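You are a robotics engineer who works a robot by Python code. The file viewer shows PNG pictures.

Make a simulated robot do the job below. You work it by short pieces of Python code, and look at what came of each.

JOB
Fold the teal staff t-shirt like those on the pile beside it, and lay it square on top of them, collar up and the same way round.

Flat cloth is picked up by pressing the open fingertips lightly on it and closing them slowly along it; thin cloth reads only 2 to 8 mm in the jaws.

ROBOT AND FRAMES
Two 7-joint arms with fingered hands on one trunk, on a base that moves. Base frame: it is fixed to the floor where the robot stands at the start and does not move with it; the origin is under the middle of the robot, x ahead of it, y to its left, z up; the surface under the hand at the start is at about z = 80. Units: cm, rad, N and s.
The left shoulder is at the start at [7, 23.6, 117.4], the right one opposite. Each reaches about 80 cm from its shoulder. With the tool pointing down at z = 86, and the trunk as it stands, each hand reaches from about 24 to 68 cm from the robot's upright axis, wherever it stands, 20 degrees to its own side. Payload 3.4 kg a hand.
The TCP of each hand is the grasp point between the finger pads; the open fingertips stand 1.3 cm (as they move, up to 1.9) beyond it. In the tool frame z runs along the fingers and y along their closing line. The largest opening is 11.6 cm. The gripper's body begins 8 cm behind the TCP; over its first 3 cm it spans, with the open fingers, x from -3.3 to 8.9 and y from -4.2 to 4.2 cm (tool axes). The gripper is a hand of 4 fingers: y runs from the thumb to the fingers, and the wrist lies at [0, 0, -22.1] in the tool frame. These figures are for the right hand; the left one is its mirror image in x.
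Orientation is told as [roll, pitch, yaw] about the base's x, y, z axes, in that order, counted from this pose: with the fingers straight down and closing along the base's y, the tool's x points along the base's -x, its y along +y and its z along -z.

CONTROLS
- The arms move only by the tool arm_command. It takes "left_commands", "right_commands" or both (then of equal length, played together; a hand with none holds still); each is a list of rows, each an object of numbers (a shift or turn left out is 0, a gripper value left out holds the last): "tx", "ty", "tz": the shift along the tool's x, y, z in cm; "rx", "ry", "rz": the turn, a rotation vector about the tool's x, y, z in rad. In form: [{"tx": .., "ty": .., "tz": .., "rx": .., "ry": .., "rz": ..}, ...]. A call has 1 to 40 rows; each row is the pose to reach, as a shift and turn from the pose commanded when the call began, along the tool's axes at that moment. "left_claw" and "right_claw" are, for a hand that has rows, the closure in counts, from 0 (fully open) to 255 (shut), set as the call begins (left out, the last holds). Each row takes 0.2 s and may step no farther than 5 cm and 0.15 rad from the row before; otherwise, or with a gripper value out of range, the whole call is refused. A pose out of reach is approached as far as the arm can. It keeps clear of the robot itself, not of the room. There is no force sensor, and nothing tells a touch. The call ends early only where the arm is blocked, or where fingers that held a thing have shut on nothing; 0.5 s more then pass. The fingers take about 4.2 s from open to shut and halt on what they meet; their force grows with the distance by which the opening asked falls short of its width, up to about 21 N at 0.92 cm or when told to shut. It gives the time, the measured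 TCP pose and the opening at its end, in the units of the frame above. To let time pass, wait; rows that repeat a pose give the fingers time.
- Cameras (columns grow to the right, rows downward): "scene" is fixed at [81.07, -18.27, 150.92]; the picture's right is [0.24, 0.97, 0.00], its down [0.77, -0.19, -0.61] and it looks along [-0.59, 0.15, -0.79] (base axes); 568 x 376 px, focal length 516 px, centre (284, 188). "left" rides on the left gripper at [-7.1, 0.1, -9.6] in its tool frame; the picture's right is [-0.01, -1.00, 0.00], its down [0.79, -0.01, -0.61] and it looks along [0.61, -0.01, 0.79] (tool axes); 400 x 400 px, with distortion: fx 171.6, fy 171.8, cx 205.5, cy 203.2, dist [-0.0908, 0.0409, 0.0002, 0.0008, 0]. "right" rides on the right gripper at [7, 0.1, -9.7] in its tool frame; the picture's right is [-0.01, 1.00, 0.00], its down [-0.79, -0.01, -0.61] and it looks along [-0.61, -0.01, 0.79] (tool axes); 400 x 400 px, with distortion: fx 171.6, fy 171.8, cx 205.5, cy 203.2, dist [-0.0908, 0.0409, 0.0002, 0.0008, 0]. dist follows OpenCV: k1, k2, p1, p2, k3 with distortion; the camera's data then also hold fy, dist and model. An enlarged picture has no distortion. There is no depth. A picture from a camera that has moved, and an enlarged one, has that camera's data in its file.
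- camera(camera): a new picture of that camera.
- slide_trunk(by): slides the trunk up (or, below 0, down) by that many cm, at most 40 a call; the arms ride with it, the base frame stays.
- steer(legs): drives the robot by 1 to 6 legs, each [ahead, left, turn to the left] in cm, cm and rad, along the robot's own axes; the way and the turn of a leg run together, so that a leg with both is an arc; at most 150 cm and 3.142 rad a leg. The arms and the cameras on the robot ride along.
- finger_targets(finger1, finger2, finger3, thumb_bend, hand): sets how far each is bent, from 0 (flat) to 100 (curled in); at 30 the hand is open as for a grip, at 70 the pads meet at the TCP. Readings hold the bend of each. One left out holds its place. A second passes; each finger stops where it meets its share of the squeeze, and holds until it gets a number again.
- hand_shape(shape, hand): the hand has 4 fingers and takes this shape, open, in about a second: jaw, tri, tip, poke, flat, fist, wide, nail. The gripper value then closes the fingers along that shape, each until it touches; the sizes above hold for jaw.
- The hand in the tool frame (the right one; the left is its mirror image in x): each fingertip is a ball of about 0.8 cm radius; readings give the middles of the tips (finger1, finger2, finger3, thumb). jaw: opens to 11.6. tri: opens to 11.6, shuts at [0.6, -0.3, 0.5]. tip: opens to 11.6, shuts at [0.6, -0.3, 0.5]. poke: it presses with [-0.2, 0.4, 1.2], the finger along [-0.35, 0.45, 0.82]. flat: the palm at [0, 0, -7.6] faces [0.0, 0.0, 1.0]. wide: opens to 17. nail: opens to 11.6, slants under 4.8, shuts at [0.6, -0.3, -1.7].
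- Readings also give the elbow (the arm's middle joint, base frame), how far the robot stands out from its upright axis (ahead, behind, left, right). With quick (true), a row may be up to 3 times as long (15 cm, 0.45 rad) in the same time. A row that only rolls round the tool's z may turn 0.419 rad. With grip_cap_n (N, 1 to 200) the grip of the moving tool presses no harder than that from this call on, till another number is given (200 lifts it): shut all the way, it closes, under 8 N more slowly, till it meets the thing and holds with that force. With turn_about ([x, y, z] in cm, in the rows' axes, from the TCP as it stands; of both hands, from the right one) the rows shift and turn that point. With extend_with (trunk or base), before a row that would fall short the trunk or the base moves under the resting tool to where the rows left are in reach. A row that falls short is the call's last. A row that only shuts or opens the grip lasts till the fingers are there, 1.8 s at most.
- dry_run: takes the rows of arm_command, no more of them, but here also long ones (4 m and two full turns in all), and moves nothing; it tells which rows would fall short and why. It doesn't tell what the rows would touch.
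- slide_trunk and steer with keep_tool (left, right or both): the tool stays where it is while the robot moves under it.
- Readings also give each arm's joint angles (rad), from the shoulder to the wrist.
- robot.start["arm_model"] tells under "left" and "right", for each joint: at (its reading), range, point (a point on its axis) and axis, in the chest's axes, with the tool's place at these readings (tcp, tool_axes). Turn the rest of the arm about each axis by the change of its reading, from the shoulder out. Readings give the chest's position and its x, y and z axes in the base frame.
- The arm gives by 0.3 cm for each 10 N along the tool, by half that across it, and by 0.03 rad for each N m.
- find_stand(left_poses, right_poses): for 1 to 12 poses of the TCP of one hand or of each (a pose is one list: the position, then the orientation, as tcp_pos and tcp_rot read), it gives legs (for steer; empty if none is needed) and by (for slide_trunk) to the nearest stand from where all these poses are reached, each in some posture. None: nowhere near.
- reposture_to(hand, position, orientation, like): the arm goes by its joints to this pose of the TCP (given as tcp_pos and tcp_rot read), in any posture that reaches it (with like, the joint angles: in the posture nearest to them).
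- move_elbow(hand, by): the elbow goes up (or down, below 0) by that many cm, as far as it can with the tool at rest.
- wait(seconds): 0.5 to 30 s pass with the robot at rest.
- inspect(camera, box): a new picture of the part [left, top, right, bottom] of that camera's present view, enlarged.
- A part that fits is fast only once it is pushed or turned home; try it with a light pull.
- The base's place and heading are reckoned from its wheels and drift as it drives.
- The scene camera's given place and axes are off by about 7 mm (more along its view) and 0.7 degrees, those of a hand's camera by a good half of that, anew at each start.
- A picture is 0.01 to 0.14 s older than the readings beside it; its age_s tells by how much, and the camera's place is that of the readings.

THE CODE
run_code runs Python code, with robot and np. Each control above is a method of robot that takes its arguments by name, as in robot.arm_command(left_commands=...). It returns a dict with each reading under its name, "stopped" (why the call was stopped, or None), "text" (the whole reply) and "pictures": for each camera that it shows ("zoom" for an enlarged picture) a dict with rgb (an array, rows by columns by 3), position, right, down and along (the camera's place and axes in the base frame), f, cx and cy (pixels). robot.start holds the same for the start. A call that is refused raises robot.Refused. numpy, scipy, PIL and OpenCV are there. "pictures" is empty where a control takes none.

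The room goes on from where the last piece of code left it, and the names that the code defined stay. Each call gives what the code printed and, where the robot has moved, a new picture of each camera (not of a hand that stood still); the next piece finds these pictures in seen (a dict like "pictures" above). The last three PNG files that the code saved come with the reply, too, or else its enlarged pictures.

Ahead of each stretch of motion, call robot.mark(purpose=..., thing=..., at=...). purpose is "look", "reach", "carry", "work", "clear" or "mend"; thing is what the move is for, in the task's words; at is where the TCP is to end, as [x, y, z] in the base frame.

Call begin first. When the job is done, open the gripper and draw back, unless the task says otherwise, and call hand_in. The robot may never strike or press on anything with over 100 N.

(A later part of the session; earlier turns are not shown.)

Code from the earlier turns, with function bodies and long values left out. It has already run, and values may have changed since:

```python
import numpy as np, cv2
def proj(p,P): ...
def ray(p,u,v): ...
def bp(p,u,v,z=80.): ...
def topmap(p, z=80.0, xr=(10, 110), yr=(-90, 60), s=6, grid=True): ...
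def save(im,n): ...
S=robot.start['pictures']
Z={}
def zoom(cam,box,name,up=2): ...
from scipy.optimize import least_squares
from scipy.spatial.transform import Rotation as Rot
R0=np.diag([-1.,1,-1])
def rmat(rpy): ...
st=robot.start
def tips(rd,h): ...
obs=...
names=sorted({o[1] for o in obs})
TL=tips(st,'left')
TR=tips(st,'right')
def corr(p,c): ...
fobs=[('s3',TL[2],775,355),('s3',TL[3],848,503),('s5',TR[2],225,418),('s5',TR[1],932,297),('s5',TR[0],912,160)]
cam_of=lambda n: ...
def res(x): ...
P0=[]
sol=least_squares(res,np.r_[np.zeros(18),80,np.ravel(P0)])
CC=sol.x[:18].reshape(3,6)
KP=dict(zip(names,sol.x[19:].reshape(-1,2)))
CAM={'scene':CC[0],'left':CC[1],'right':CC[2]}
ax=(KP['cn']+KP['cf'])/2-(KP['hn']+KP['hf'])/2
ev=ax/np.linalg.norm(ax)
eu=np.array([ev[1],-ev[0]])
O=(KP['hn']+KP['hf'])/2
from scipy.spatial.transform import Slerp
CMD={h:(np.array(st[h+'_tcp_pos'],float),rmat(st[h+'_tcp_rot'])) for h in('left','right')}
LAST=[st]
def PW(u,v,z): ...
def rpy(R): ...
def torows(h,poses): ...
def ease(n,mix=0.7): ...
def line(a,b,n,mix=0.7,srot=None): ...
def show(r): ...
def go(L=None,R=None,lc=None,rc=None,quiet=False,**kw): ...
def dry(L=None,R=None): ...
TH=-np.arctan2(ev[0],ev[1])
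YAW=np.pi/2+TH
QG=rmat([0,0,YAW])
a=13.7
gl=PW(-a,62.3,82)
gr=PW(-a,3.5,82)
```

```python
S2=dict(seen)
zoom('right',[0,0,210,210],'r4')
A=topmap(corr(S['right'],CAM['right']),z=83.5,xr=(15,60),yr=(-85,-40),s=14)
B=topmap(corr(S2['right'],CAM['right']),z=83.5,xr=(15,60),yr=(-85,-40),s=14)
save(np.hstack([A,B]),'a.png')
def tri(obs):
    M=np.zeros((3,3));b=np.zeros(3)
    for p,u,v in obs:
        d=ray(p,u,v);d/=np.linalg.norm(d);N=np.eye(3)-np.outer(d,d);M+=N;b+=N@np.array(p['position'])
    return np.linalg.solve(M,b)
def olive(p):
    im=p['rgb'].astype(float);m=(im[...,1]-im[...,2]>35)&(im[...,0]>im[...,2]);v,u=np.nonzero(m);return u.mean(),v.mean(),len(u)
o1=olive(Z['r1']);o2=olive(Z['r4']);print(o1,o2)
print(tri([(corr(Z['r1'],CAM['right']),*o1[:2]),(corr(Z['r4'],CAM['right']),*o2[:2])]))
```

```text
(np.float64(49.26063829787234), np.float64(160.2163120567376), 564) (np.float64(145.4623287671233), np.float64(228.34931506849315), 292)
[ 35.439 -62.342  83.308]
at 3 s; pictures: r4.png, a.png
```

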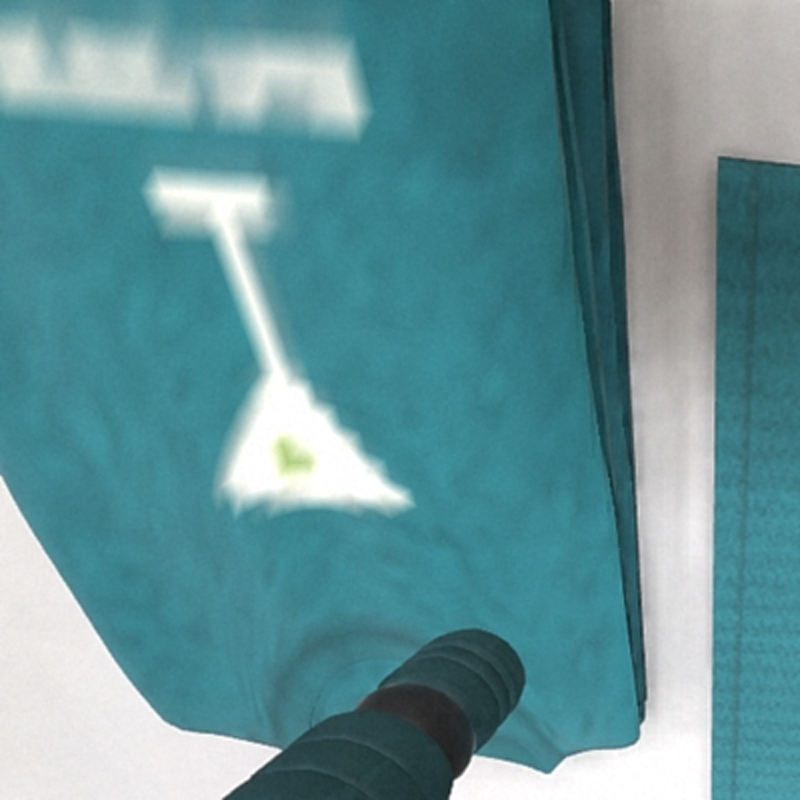

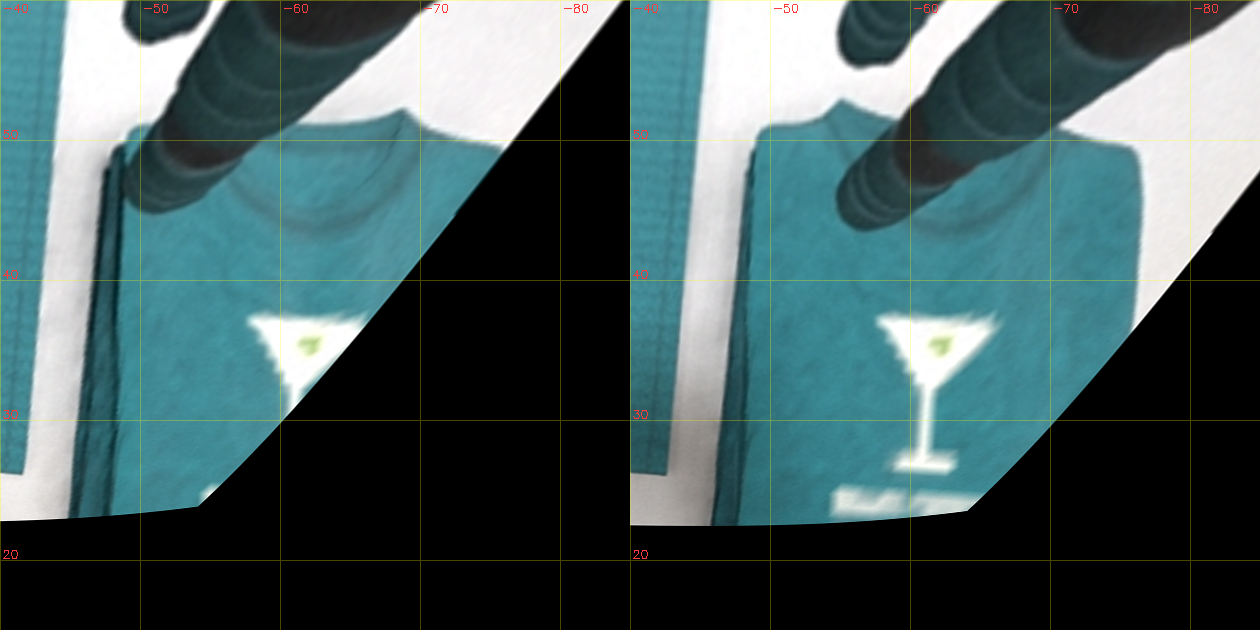

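```python
a=14.0
gl=PW(-a,62.3,83.0);gr=PW(-a,3.5,83.0)
sr=lambda s:np.minimum(1,s*1.15)
r=go(L=line(CMD['left'],(gl,QG),14,srot=sr,mix=0.4),R=line(CMD['right'],(gr,QG),14,srot=sr,mix=0.4),lc=120,rc=120) if False else None
def fin(a_,b_,n):
    s=np.arange(1,n+1)/n;sl=Slerp([0,1],Rot.from_matrix([a_[1],b_[1]]));out=[]
    e=ease(n,0.8)
    for i in range(n):
        q=min(1,(i+1)/(n-2));p=a_[0]+(b_[0]-a_[0])*np.array([min(1,e[i]*1.12),min(1,e[i]*1.12),e[i]])
        out.append((p,sl(q).as_matrix()))
    return out
r=go(L=fin(CMD['left'],(gl,QG),13),R=fin(CMD['right'],(gr,QG),13),lc=120,rc=120)
```

```text
t 5.8 stopped None base [-0.2, -0.03, 0.0] chest [0.25, -0.08, 117.52]
left [41.99, 18.42, 83.06] [0.003, -0.002, 1.473] err [-0.151  0.04   0.06 ] w 6.04 bend [49.0, 49.0, 49.0, 49.0] tips [[-1.89, 3.79, 0.49], [1.93, 3.85, 0.5], [1.9, -3.85, 0.48], [-1.98, -3.82, 0.45]] q [1.419, 0.888, -1.785, 1.948, -1.789, 1.302, 1.0] elb [26.1, 43.1, 114.0]
right [36.56, -40.07, 83.07] [0.0, -0.003, 1.477] err [-0.09   0.093  0.07 ] w 6.08 bend [49.0, 49.0, 49.0, 49.0] tips [[1.88, 3.75, 0.53], [-1.88, 3.81, 0.4], [-1.94, -3.88, 0.47], [1.87, -3.95, 0.53]] q [1.831, 1.552, -2.232, 2.014, -1.745, 1.206, 0.586] elb [10.2, -50.9, 116.6]
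at 6 s; pictures: scene, right, left
```

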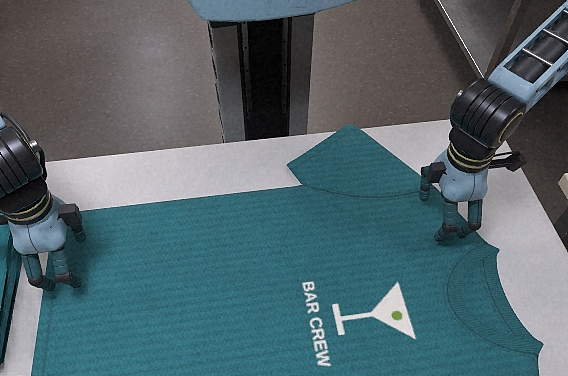

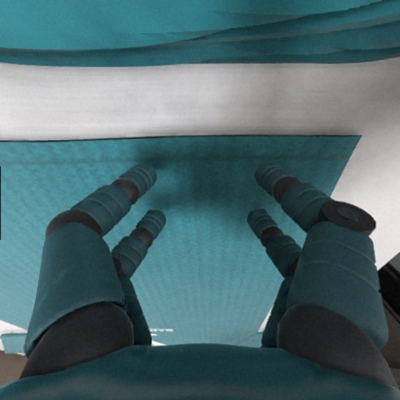

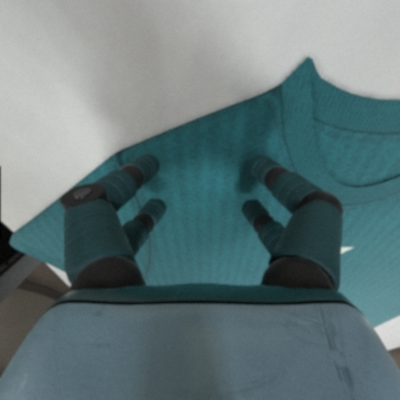

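```python
def atz(h,z): p,Q=CMD[h];return (np.r_[p[:2],z],Q)
r=go(L=line(CMD['left'],atz('left',81.4),4),R=line(CMD['right'],atz('right',81.4),4))
```

```text
t 6.9 stopped None base [-0.2, -0.03, 0.0] chest [0.25, -0.08, 117.53]
left [42.02, 18.42, 81.5] [0.004, -0.002, 1.471] err [-0.121  0.04   0.1  ] w 6.04 bend [49.0, 49.0, 49.0, 49.0] tips [[-1.89, 3.79, 0.49], [1.93, 3.85, 0.5], [1.9, -3.85, 0.48], [-1.98, -3.82, 0.45]] q [1.389, 0.874, -1.798, 1.922, -1.815, 1.272, 0.998] elb [26.2, 42.8, 113.3]
right [36.58, -40.04, 81.56] [0.0, -0.003, 1.477] err [-0.07   0.123  0.16 ] w 6.08 bend [49.0, 49.0, 49.0, 49.0] tips [[1.88, 3.75, 0.53], [-1.88, 3.81, 0.4], [-1.94, -3.88, 0.47], [1.87, -3.95, 0.53]] q [1.796, 1.524, -2.25, 1.99, -1.756, 1.15, 0.597] elb [10.8, -50.8, 116.6]
at 7 s; pictures: scene, right, left
```

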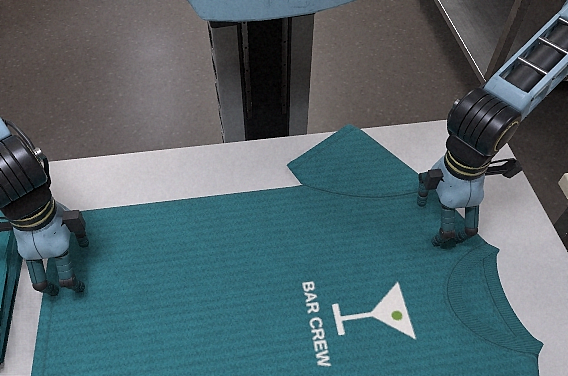

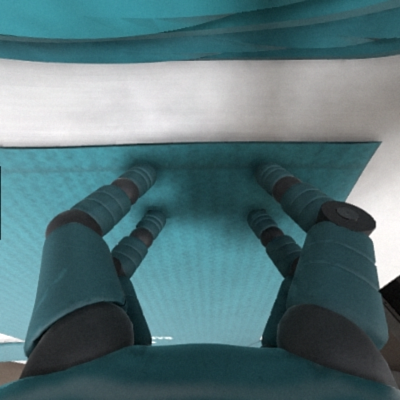

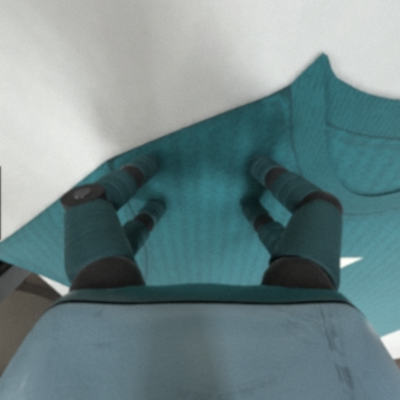

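```python
r=go(L=line(CMD['left'],atz('left',81.1),2),R=line(CMD['right'],atz('right',81.1),2))
zoom('right',[100,120,310,260],'r5');zoom('left',[100,120,310,260],'l5')
```

```text
t 7.8 stopped None base [-0.2, -0.03, 0.0] chest [0.13, -0.03, 117.54]
left [41.99, 18.43, 81.43] [-0.002, 0.002, 1.477] err [-0.151  0.05   0.33 ] w 6.12 bend [49.0, 49.0, 49.0, 49.0] tips [[-1.89, 3.79, 0.49], [1.88, 3.89, 0.5], [1.9, -3.85, 0.48], [-1.91, -3.89, 0.48]] q [1.386, 0.876, -1.798, 1.92, -1.819, 1.267, 1.002] elb [26.2, 42.8, 113.3]
right [36.56, -40.05, 81.47] [-0.002, -0.003, 1.477] err [-0.09   0.113  0.37 ] w 6.08 bend [49.0, 49.0, 49.0, 49.0] tips [[1.88, 3.75, 0.53], [-1.88, 3.81, 0.4], [-1.84, -3.82, 0.51], [1.87, -3.95, 0.53]] q [1.792, 1.518, -2.25, 1.983, -1.752, 1.145, 0.595] elb [11.0, -50.8, 116.6]
at 8 s; pictures: scene, r5.png, l5.png
```

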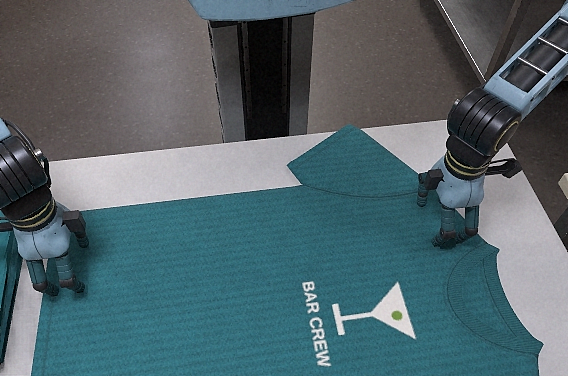

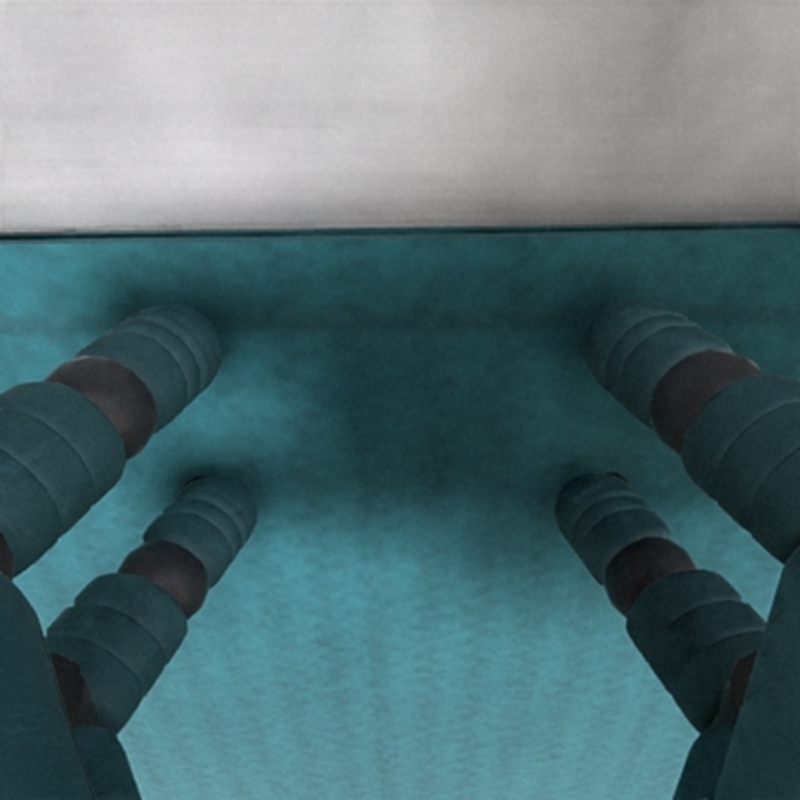

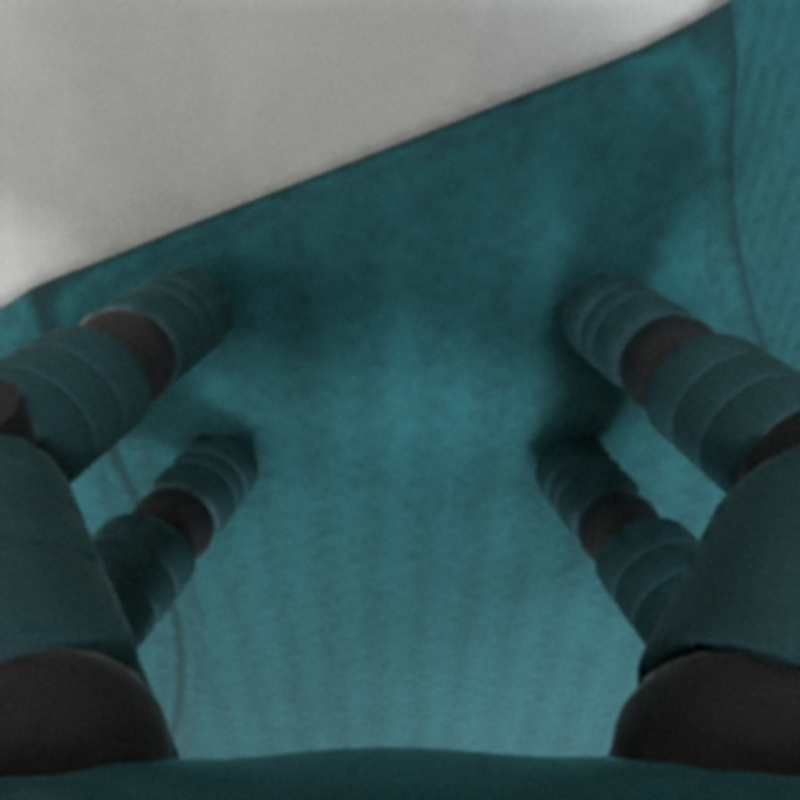

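```python
r=go(L=[atz('left',81.15)]*13,R=[atz('right',81.15)]*13,lc=255,rc=255)
zoom('right',[100,100,310,260],'r5');zoom('left',[100,100,310,260],'l5')
```

```text
t 13.3 stopped None base [-0.2, -0.03, 0.0] chest [0.11, -0.08, 117.53]
left [41.99, 18.42, 81.52] [0.0, 0.003, 1.477] err [-0.151  0.04   0.37 ] w 0.08 bend [69.0, 69.0, 70.0, 71.0] tips [[-1.89, 0.93, 0.52], [1.95, 0.94, 0.5], [1.87, -0.7, 0.47], [-1.86, -0.7, 0.4]] q [1.386, 0.878, -1.796, 1.92, -1.813, 1.267, 0.998] elb [26.2, 42.9, 113.3]
right [36.5, -40.08, 81.36] [0.0, -0.002, 1.475] err [-0.15   0.083  0.21 ] w 0.53 bend [64.0, 64.0, 75.0, 70.0] tips [[1.88, 1.76, 0.27], [-1.96, 1.77, 0.11], [-1.92, 0.11, 0.02], [1.83, 0.06, 0.2]] q [1.791, 1.517, -2.251, 1.983, -1.754, 1.143, 0.597] elb [11.0, -50.8, 116.6]
at 13 s; pictures: scene, right, left, r5.png, l5.png
```

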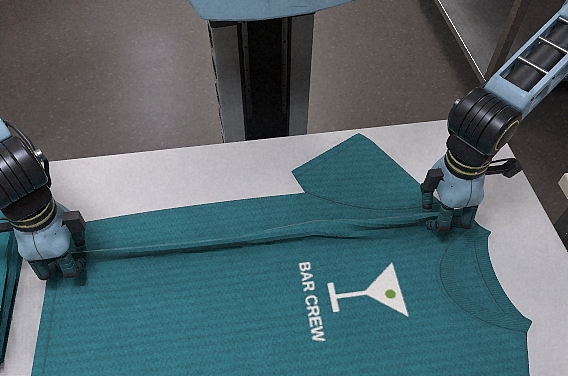

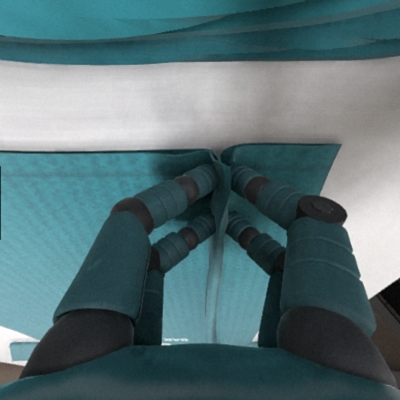

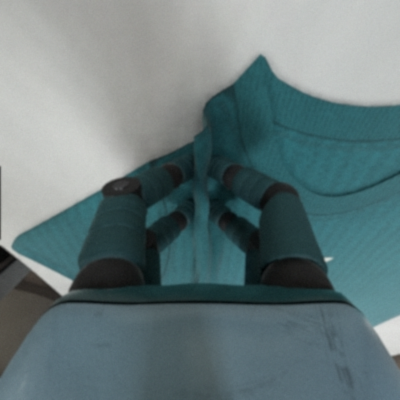

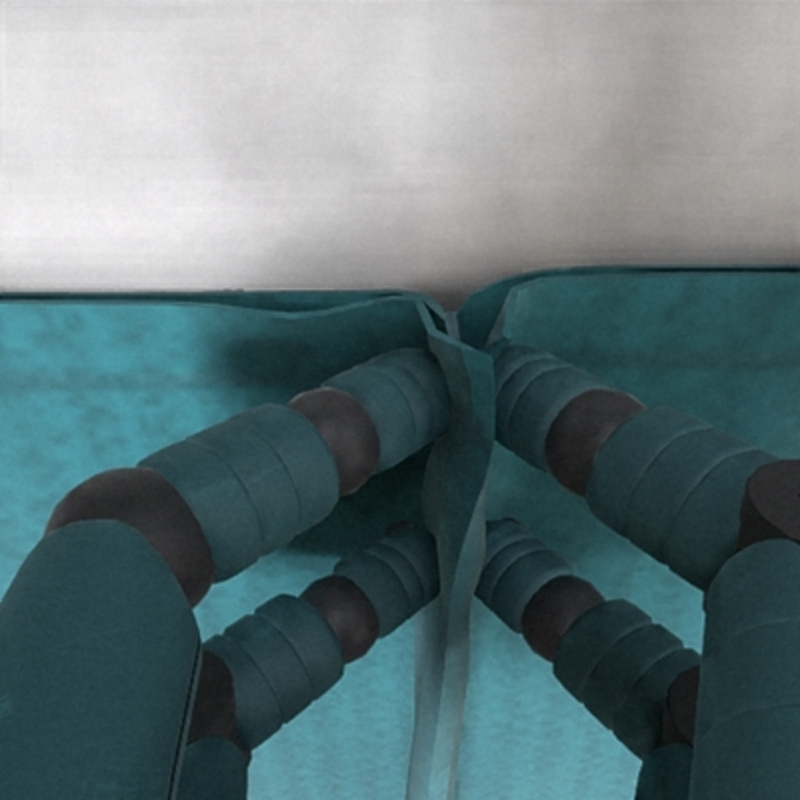

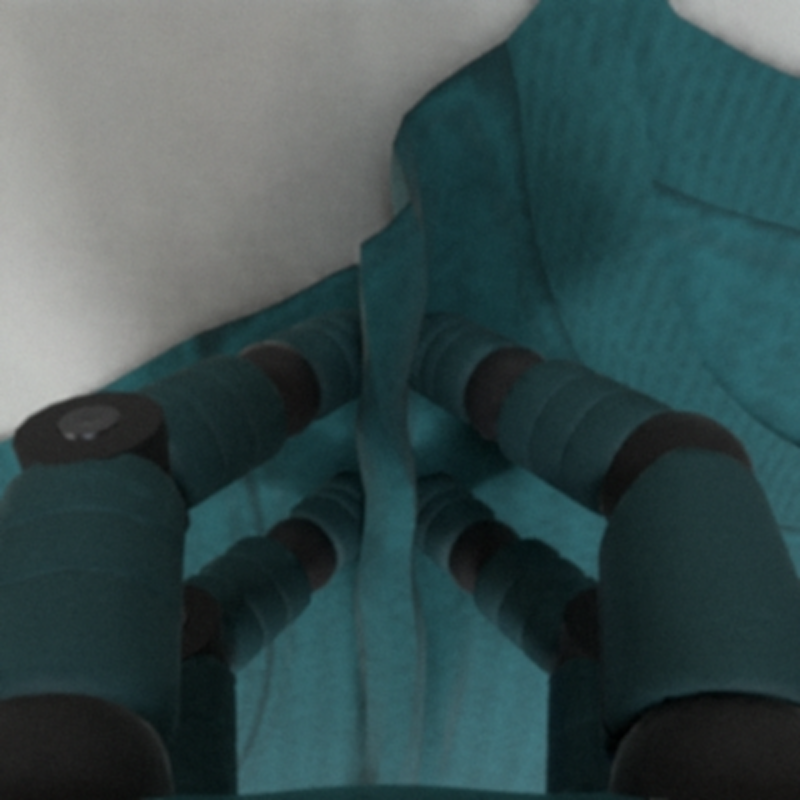

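```python
tl=PW(1.0,62.5,106);tr=PW(1.0,3.3,106)
robot.mark(purpose='work',thing='teal t-shirt, fold the near side under',at=[float(x) for x in PW(-27,3.3,82.3)])
def curve(h,pts,n,Qs=None,mix=0.7):
    # smooth path through pts (first = present pose), even pace with easing
    from scipy.interpolate import PchipInterpolator
    P=np.array([CMD[h][0]]+[np.array(p,float) for p in pts]);d=np.r_[0,np.cumsum(np.linalg.norm(np.diff(P,axis=0),axis=1)+1e-6)];d/=d[-1]
    f=PchipInterpolator(d,P);s=ease(n,mix)
    if Qs is None: return [(f(t),CMD[h][1]) for t in s]
    sl=Slerp(d,Rot.from_matrix([CMD[h][1]]+list(Qs)));return [(f(t),sl(min(t,1)).as_matrix()) for t in s]
r=go(L=curve('left',[PW(-13.5,62.3,84),tl],18),R=curve('right',[PW(-13.5,3.5,84),tr],18))
```

```text
t 17.4 stopped None base [-0.2, -0.03, 0.0] chest [0.42, -0.1, 117.38]
left [56.99, 17.22, 105.99] [0.002, 0.0, 1.478] err [-0.105  0.041 -0.01 ] w 0.08 bend [69.0, 69.0, 70.0, 71.0] tips [[-1.89, 0.93, 0.52], [1.95, 0.94, 0.5], [1.87, -0.7, 0.47], [-1.86, -0.7, 0.4]] q [1.789, 0.499, -1.573, 1.18, -1.431, 1.737, 0.6] elb [31.8, 34.2, 122.9]
right [51.49, -41.6, 106.11] [0.0, -0.003, 1.477] err [-0.076  0.163  0.11 ] w 0.53 bend [64.0, 64.0, 75.0, 70.0] tips [[1.88, 1.76, 0.27], [-1.96, 1.77, 0.11], [-1.92, 0.11, 0.02], [1.83, 0.06, 0.2]] q [2.002, 1.073, -1.836, 1.339, -1.398, 1.726, 0.347] elb [21.4, -46.3, 123.2]
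at 17 s; pictures: scene, right, left
```

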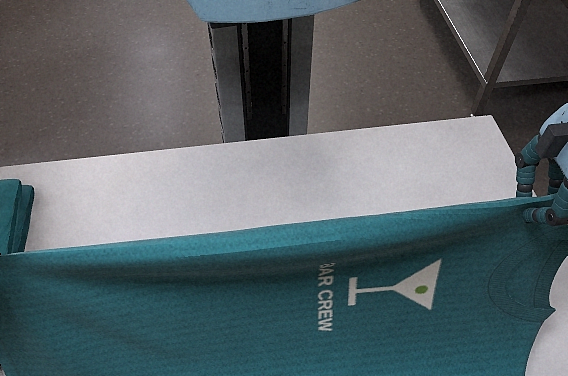

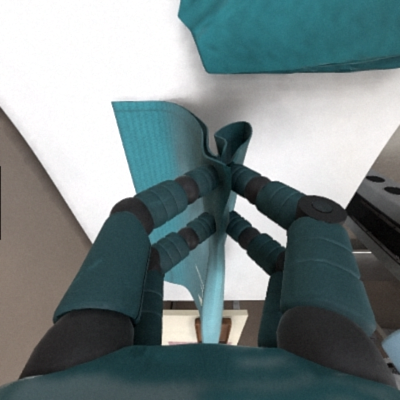

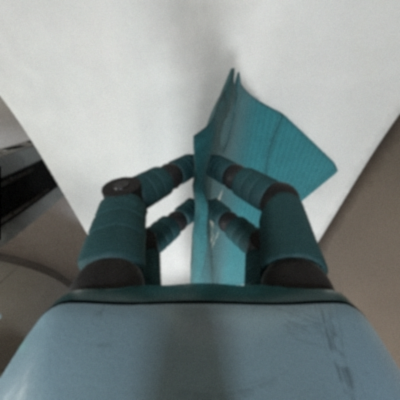

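```python
zoom('right',[150,70,290,210],'r5');zoom('left',[150,50,350,290],'l5');zoom('right',[150,180,290,350],'r6')
```

```text
at 19 s; pictures: r5.png, l5.png, r6.png
```

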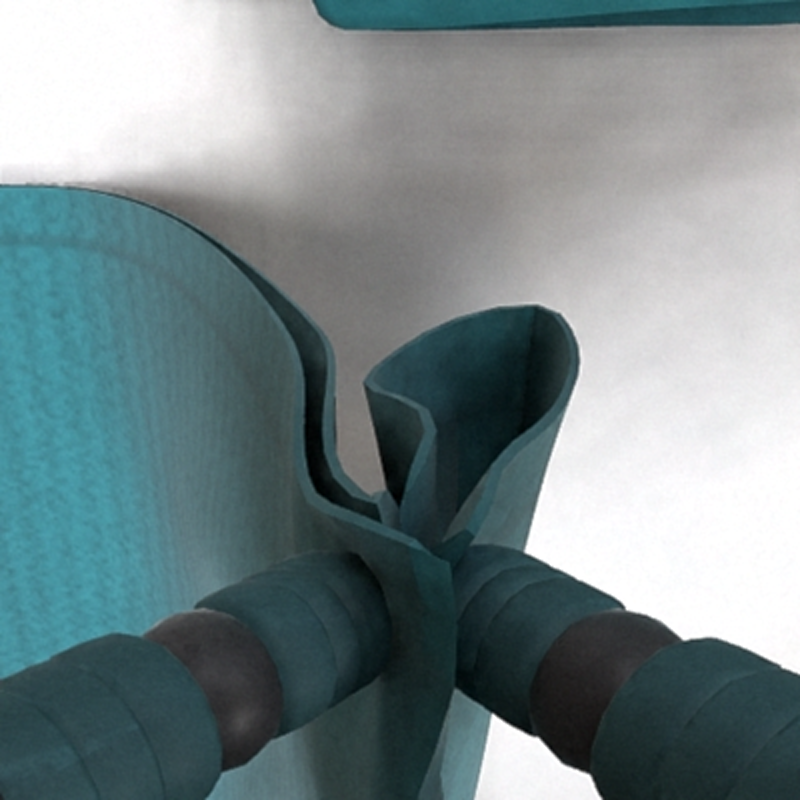

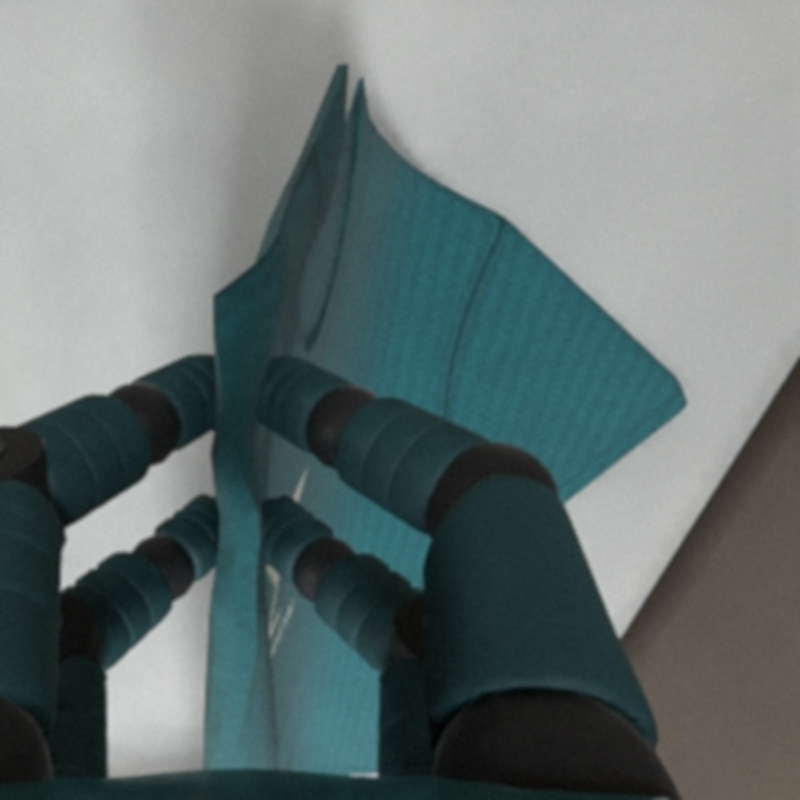

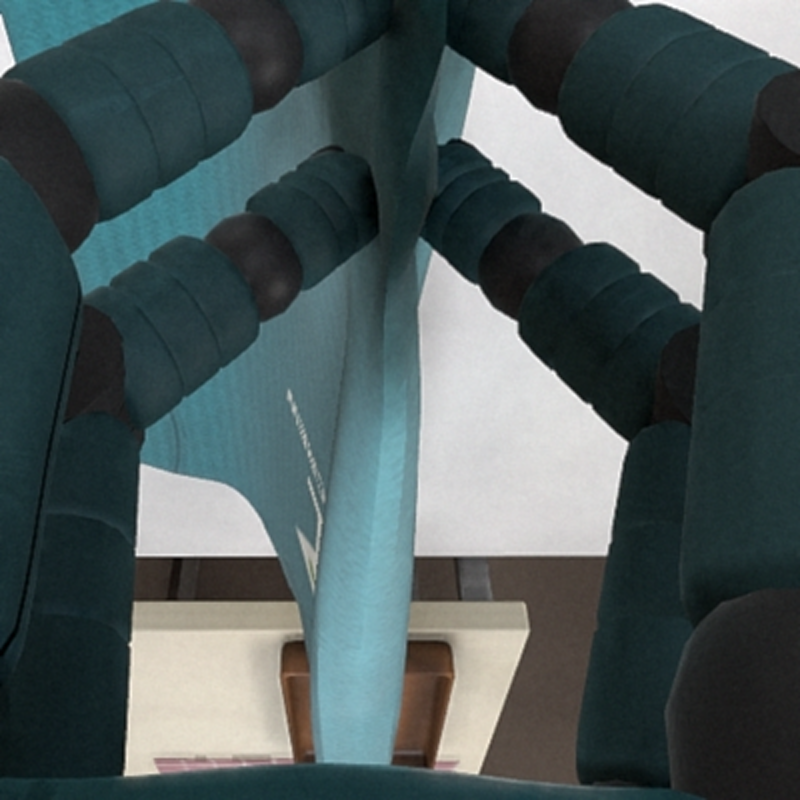

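```python
EV=np.r_[ev,0];EU=np.r_[eu,0]
def tilt(deg,Q=QG,ax=None): return Rot.from_rotvec((EV if ax is None else ax)*np.radians(deg)).as_matrix()@Q
path=[(-13,91,-15),(-21,84.0,-27),(-24.5,82.9,-30)]
L=curve('left',[PW(u,62.5,z) for u,z,t in path],28,[tilt(t) for u,z,t in path],mix=0.6)
R=curve('right',[PW(u,3.3,z) for u,z,t in path],28,[tilt(t) for u,z,t in path],mix=0.6)
d=dry(L=L,R=R)
if 'every row is in reach' in d['text']:
    r=go(L=L,R=R)
```

```text
left hand would fall short: row 23, 24, 25, 26, 27, 28 (row 23: joint 4 at its end (1 is at the shoulder); short by 0.6 cm and 0.017 rad; the last pose is in reach with the trunk moved by 5.0 cm; with extend_with the robot looks for a place from which the rows are in reach)
right hand would fall short: row 25, 26, 27, 28 (row 25: joint 4 at its end (1 is at the shoulder); short by 0.6 cm and 0.017 rad; the last pose is in reach with the trunk moved by 5.0 cm; with extend_with the robot looks for a place from which the rows are in reach)
left fingertips at the last pose, as now bent (base frame): [[31.2, 21.5, 82.1], [30.9, 17.8, 82.1], [32.3, 17.6, 82.9], [32.6, 21.3, 83.0]]
right fingertips at the last pose, as now bent (base frame): [[24.5, -41.1, 81.8], [24.8, -37.3, 81.9], [26.2, -37.4, 82.9], [25.9, -41.1, 82.7]]
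at 19 s; pictures: scene
```

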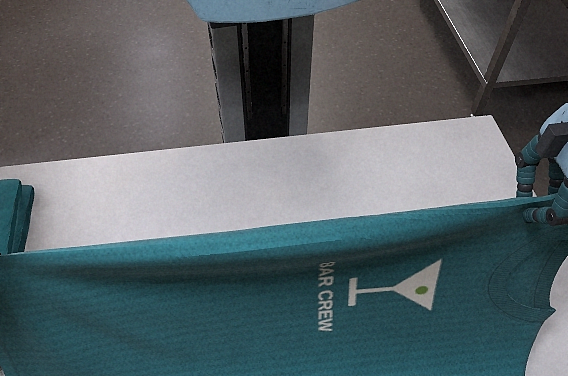

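```python
for ue,te in[(-24,-22),(-23,-22),(-23,-17),(-22,-15)]:
    path=[(-12.5,91,te*.5),(ue+3.5,84.0,te*.9),(ue,82.7,te)]
    L=curve('left',[PW(u,62.5,z) for u,z,t in path],28,[tilt(t) for u,z,t in path],mix=0.6)
    R=curve('right',[PW(u,3.3,z) for u,z,t in path],28,[tilt(t) for u,z,t in path],mix=0.6)
    print(ue,te);d=dry(L=L,R=R)
    if 'every row is in reach' in d['text']:
        r=go(L=L,R=R);break
```

```text
-24 -22
left hand would fall short: row 26, 27, 28 (row 26: joint 4 at its end (1 is at the shoulder); short by 0.7 cm and 0.0 rad; the last pose is in reach with the trunk moved by 5.0 cm; with extend_with the robot looks for a place from which the rows are in reach)
left fingertips at the last pose, as now bent (base frame): [[31.6, 21.5, 81.9], [31.3, 17.7, 81.9], [32.7, 17.6, 82.5], [33.1, 21.3, 82.7]]
right fingertips at the last pose, as now bent (base frame): [[24.9, -41.1, 81.8], [25.2, -37.3, 81.9], [26.7, -37.5, 82.7], [26.4, -41.2, 82.5]]
-23 -22
left hand would fall short: row 28 (row 28: joint 4 at its end (1 is at the shoulder); short by 0.7 cm and 0.0 rad; the last pose is in reach with the trunk moved by 5.0 cm; with extend_with the robot looks for a place from which the rows are in reach)
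left fingertips at the last pose, as now bent (base frame): [[32.6, 21.4, 81.9], [32.3, 17.6, 81.9], [33.7, 17.5, 82.5], [34.1, 21.2, 82.7]]
right fingertips at the last pose, as now bent (base frame): [[25.8, -41.2, 81.8], [26.2, -37.4, 81.9], [27.7, -37.6, 82.7], [27.4, -41.2, 82.5]]
-23 -17
every row is in reach
left fingertips at the last pose, as now bent (base frame): [[32.5, 21.4, 82.0], [32.2, 17.6, 82.0], [33.7, 17.5, 82.5], [34.1, 21.2, 82.6]]
right fingertips at the last pose, as now bent (base frame): [[25.8, -41.2, 81.9], [26.1, -37.4, 82.0], [27.7, -37.6, 82.7], [27.4, -41.2, 82.5]]
t 25.5 stopped None base [-0.2, -0.03, 0.0] chest [0.13, -0.04, 117.51]
left [33.08, 19.46, 82.77] [-0.291, 0.003, 1.475] err [-0.119  0.04   0.07 ] w 0.08 bend [69.0, 69.0, 70.0, 71.0] tips [[-1.88, 0.91, 0.43], [1.95, 0.94, 0.5], [1.94, -0.8, 0.46], [-1.86, -0.7, 0.4]] q [1.33, 1.196, -1.937, 2.489, -2.405, 1.227, 1.381] elb [18.9, 48.1, 113.5]
right [27.52, -39.48, 82.77] [-0.293, 0.002, 1.475] err [-0.151  0.041  0.07 ] w 0.49 bend [64.0, 64.0, 75.0, 70.0] tips [[1.88, 1.76, 0.27], [-1.96, 1.77, 0.11], [-1.92, 0.11, 0.02], [1.83, 0.06, 0.2]] q [1.639, 2.154, -2.213, 2.466, -2.239, 0.997, 0.574] elb [-6.0, -47.7, 114.9]
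at 26 s; pictures: scene, right, left
```

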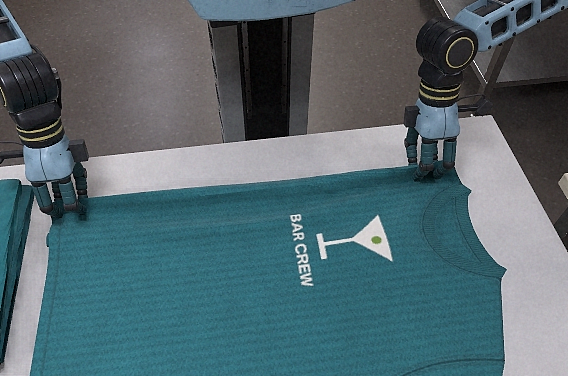

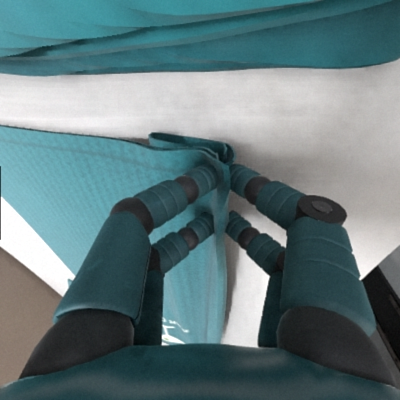

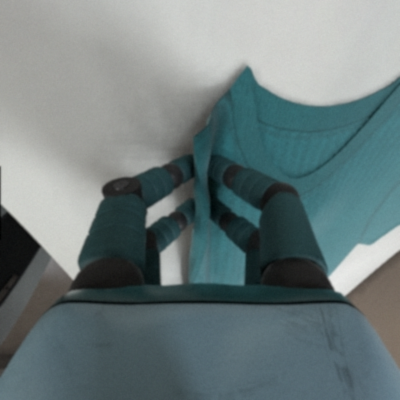

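```python
zoom('right',[120,100,270,220],'r5');zoom('left',[150,50,350,290],'l5');zoom('scene',[0,130,540,376],'s6')
```

```text
at 26 s; pictures: r5.png, l5.png, s6.png
```

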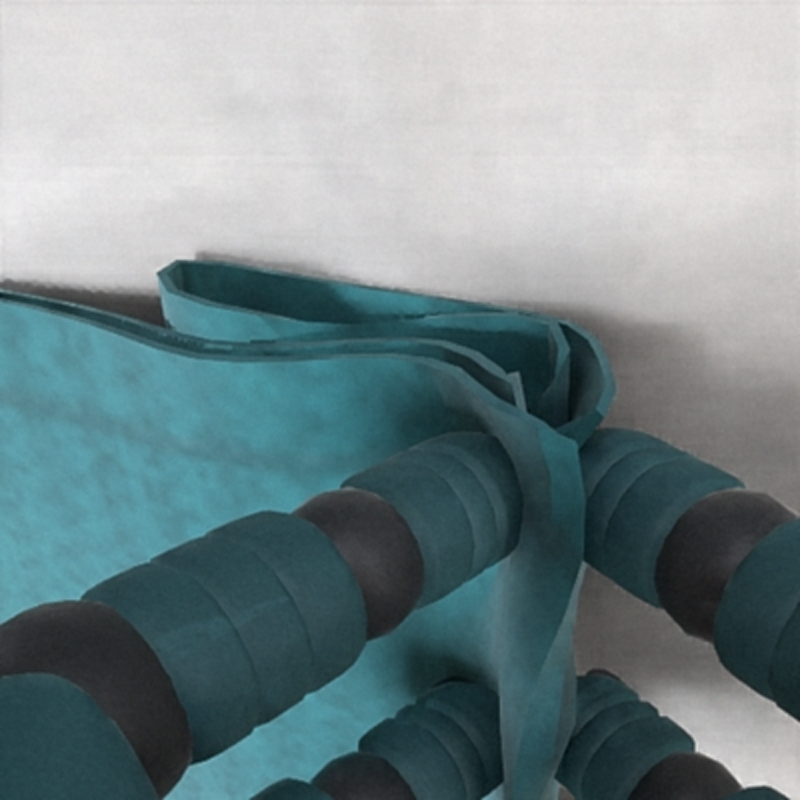

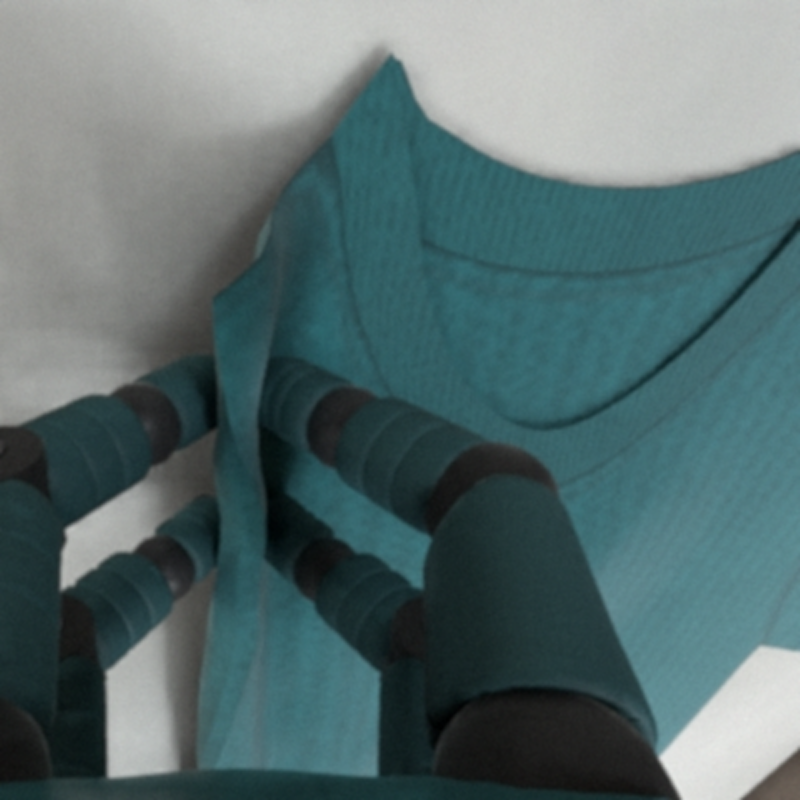

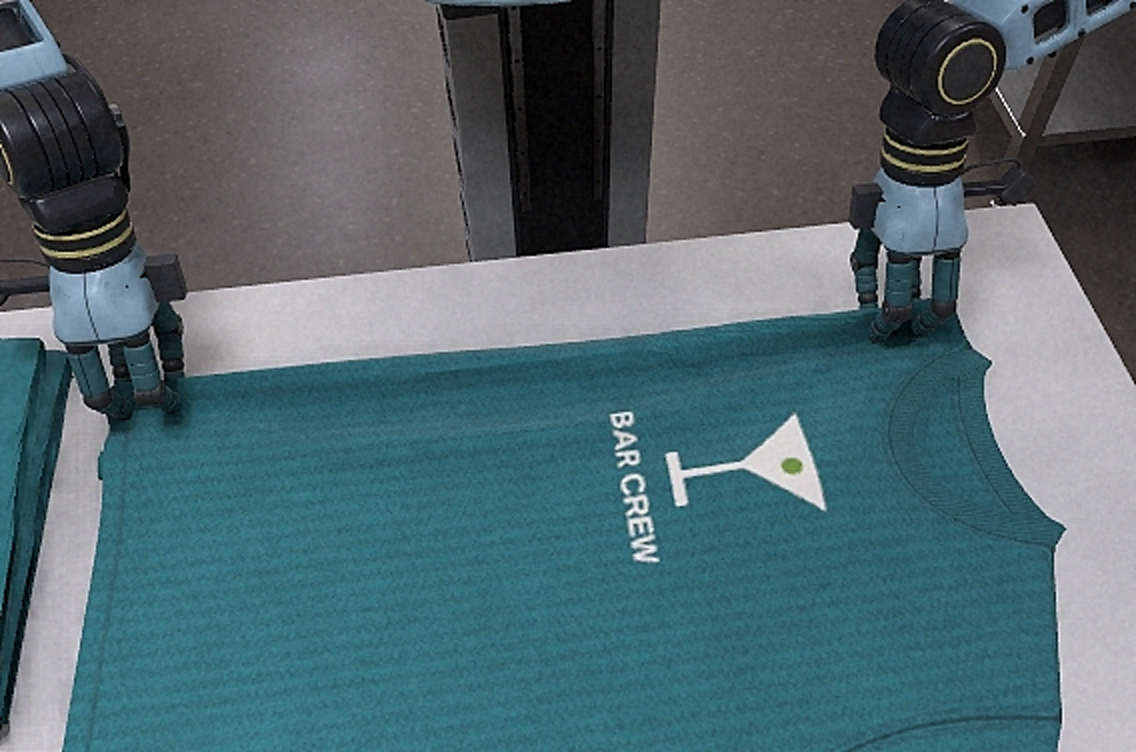

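```python
robot.mark(purpose='clear',thing='teal t-shirt, near fold',at=[float(x) for x in PW(-21,3.3,92)])
def rel(h,v):
    p,Q=CMD[h]
    out=[(p,Q)]*3+[(PW(-23.2,v,83.0),Q),(PW(-23.5,v,83.6),Q),(PW(-23.8,v,84.6),tilt(-16))]
    out+=line(out[-1],(PW(-20.5,v,93),tilt(-8)),5,mix=0.3)
    return out
r=go(L=rel('left',62.5),R=rel('right',3.3),lc=120,rc=120)
```

```text
t 27.9 stopped None base [-0.2, -0.03, 0.0] chest [0.11, -0.04, 117.5]
left [32.79, 19.48, 83.24] [-0.291, 0.003, 1.475] err [-2.899  0.293 -9.76 ] w 6.23 bend [49.0, 49.0, 49.0, 49.0] tips [[-1.9, 3.75, 0.56], [1.95, 3.88, 0.54], [1.95, -3.83, 0.43], [-1.85, -3.87, 0.52]] q [1.335, 1.208, -1.932, 2.508, -2.398, 1.239, 1.381] elb [18.7, 48.2, 113.7]
right [27.05, -39.44, 83.65] [-0.293, 0.002, 1.477] err [-3.11   0.315 -9.35 ] w 6.16 bend [49.0, 49.0, 49.0, 49.0] tips [[1.9, 3.91, 0.52], [-1.99, 3.91, 0.51], [-1.94, -3.9, 0.59], [1.84, -3.87, 0.51]] q [1.623, 2.19, -2.175, 2.494, -2.215, 1.014, 0.552] elb [-6.8, -47.3, 115.2]
at 28 s; pictures: scene, right, left
```

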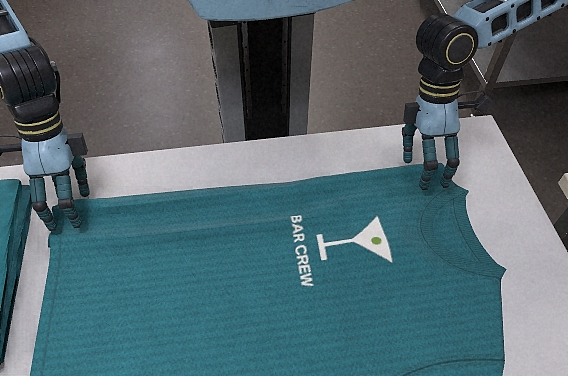

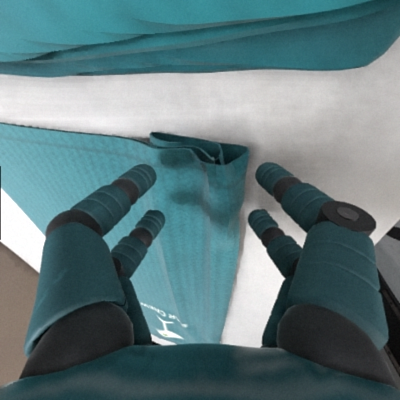

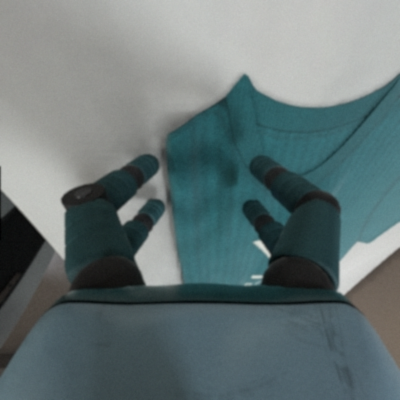

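```python
print(r['text'])
def sync(r=None,hands=('left','right')):
    r=r or LAST[0]
    for h in hands: CMD[h]=(np.array(r[h+'_tcp_pos'],float),rmat(r[h+'_tcp_rot']))
sync()
def uvmap(p,z=80.6,ur=(-40,40),vr=(-10,80),s=10):
    us=np.arange(ur[1],ur[0],-1/s);vs=np.arange(vr[1],vr[0],-1/s)
    U,V=np.meshgrid(us,vs,indexing='ij')
    P=np.concatenate([O+U[...,None]*eu+V[...,None]*ev,np.full(U.shape+(1,),z)],-1)
    u,v=proj(p,P);im=cv2.remap(np.ascontiguousarray(p['rgb']),u.astype('f4'),v.astype('f4'),cv2.INTER_CUBIC);ov=im.copy()
    for x in range(int(np.ceil(ur[0]/5))*5,int(ur[1])+1,5):
        q=int(round((ur[1]-x)*s));cv2.line(ov,(0,q),(im.shape[1],q),(255,255,0),1)
        for I in(im,ov):cv2.putText(I,str(x),(2,q-2),0,0.4,(255,60,60),1)
    for y in range(int(np.ceil(vr[0]/5))*5,int(vr[1])+1,5):
        c=int(round((vr[1]-y)*s));cv2.line(ov,(c,0),(c,im.shape[0]),(255,255,0),1)
        for I in(im,ov):cv2.putText(I,str(y),(c+2,12),0,0.4,(255,60,60),1)
    return cv2.addWeighted(im,0.8,ov,0.2,0)
def cam(n): return corr(robot.camera(camera=n)['pictures'][n],CAM[n])
save(uvmap(cam('scene'),z=80.8,ur=(-40,20),s=12),'a.png')
zoom('right',[120,100,270,220],'r5')
save(np.hstack([uvmap(cam('left'),z=80.8,ur=(-32,20),vr=(45,80),s=14),uvmap(cam('right'),z=80.8,ur=(-32,20),vr=(-8,27),s=14)]),'b.png')
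```

```text
time_s: 27.9
left_tcp_pos: [32.79, 19.48, 83.24]
left_tcp_rot: [-0.291, 0.003, 1.475]
left_width: 6.23
left_shape: jaw
left_bend: [49.0, 49.0, 49.0, 49.0]
left_fingertips: [[-1.9, 3.75, 0.56], [1.95, 3.88, 0.54], [1.95, -3.83, 0.43], [-1.85, -3.87, 0.52]]
left_joint angles: [1.335, 1.208, -1.932, 2.508, -2.398, 1.239, 1.381]
left_elbow: [18.7, 48.2, 113.7]
left hand out of reach, approached as far as the arm can: row 5 (row 5: joint 4 at its end (1 is at the shoulder); short by 0.5 cm and 0.0 rad)
right_tcp_pos: [27.05, -39.44, 83.65]
right_tcp_rot: [-0.293, 0.002, 1.477]
right_width: 6.16
right_shape: jaw
right_bend: [49.0, 49.0, 49.0, 49.0]
right_fingertips: [[1.9, 3.91, 0.52], [-1.99, 3.91, 0.51], [-1.94, -3.9, 0.59], [1.84, -3.87, 0.51]]
right_joint angles: [1.623, 2.19, -2.175, 2.494, -2.215, 1.014, 0.552]
right_elbow: [-6.8, -47.3, 115.2]
left joints allow a turn about the tool's z of: [4.538, -1.745]
right joints allow a turn about the tool's z of: [2.793, -4.887]
trunk travel left (down, up): [-68.1, 25.9]
robot x, y, heading: [-0.2, -0.03, 0.0]
stands out: [38.0, 26.0, 54.0, 54.0]
chest position: [0.11, -0.04, 117.5]
chest axes: [[1.0, 0.0, -0.0009], [0.0, 1.0, 0.0003], [0.0009, -0.0003, 1.0]]
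at 28 s; pictures: a.png, r5.png, b.png
```

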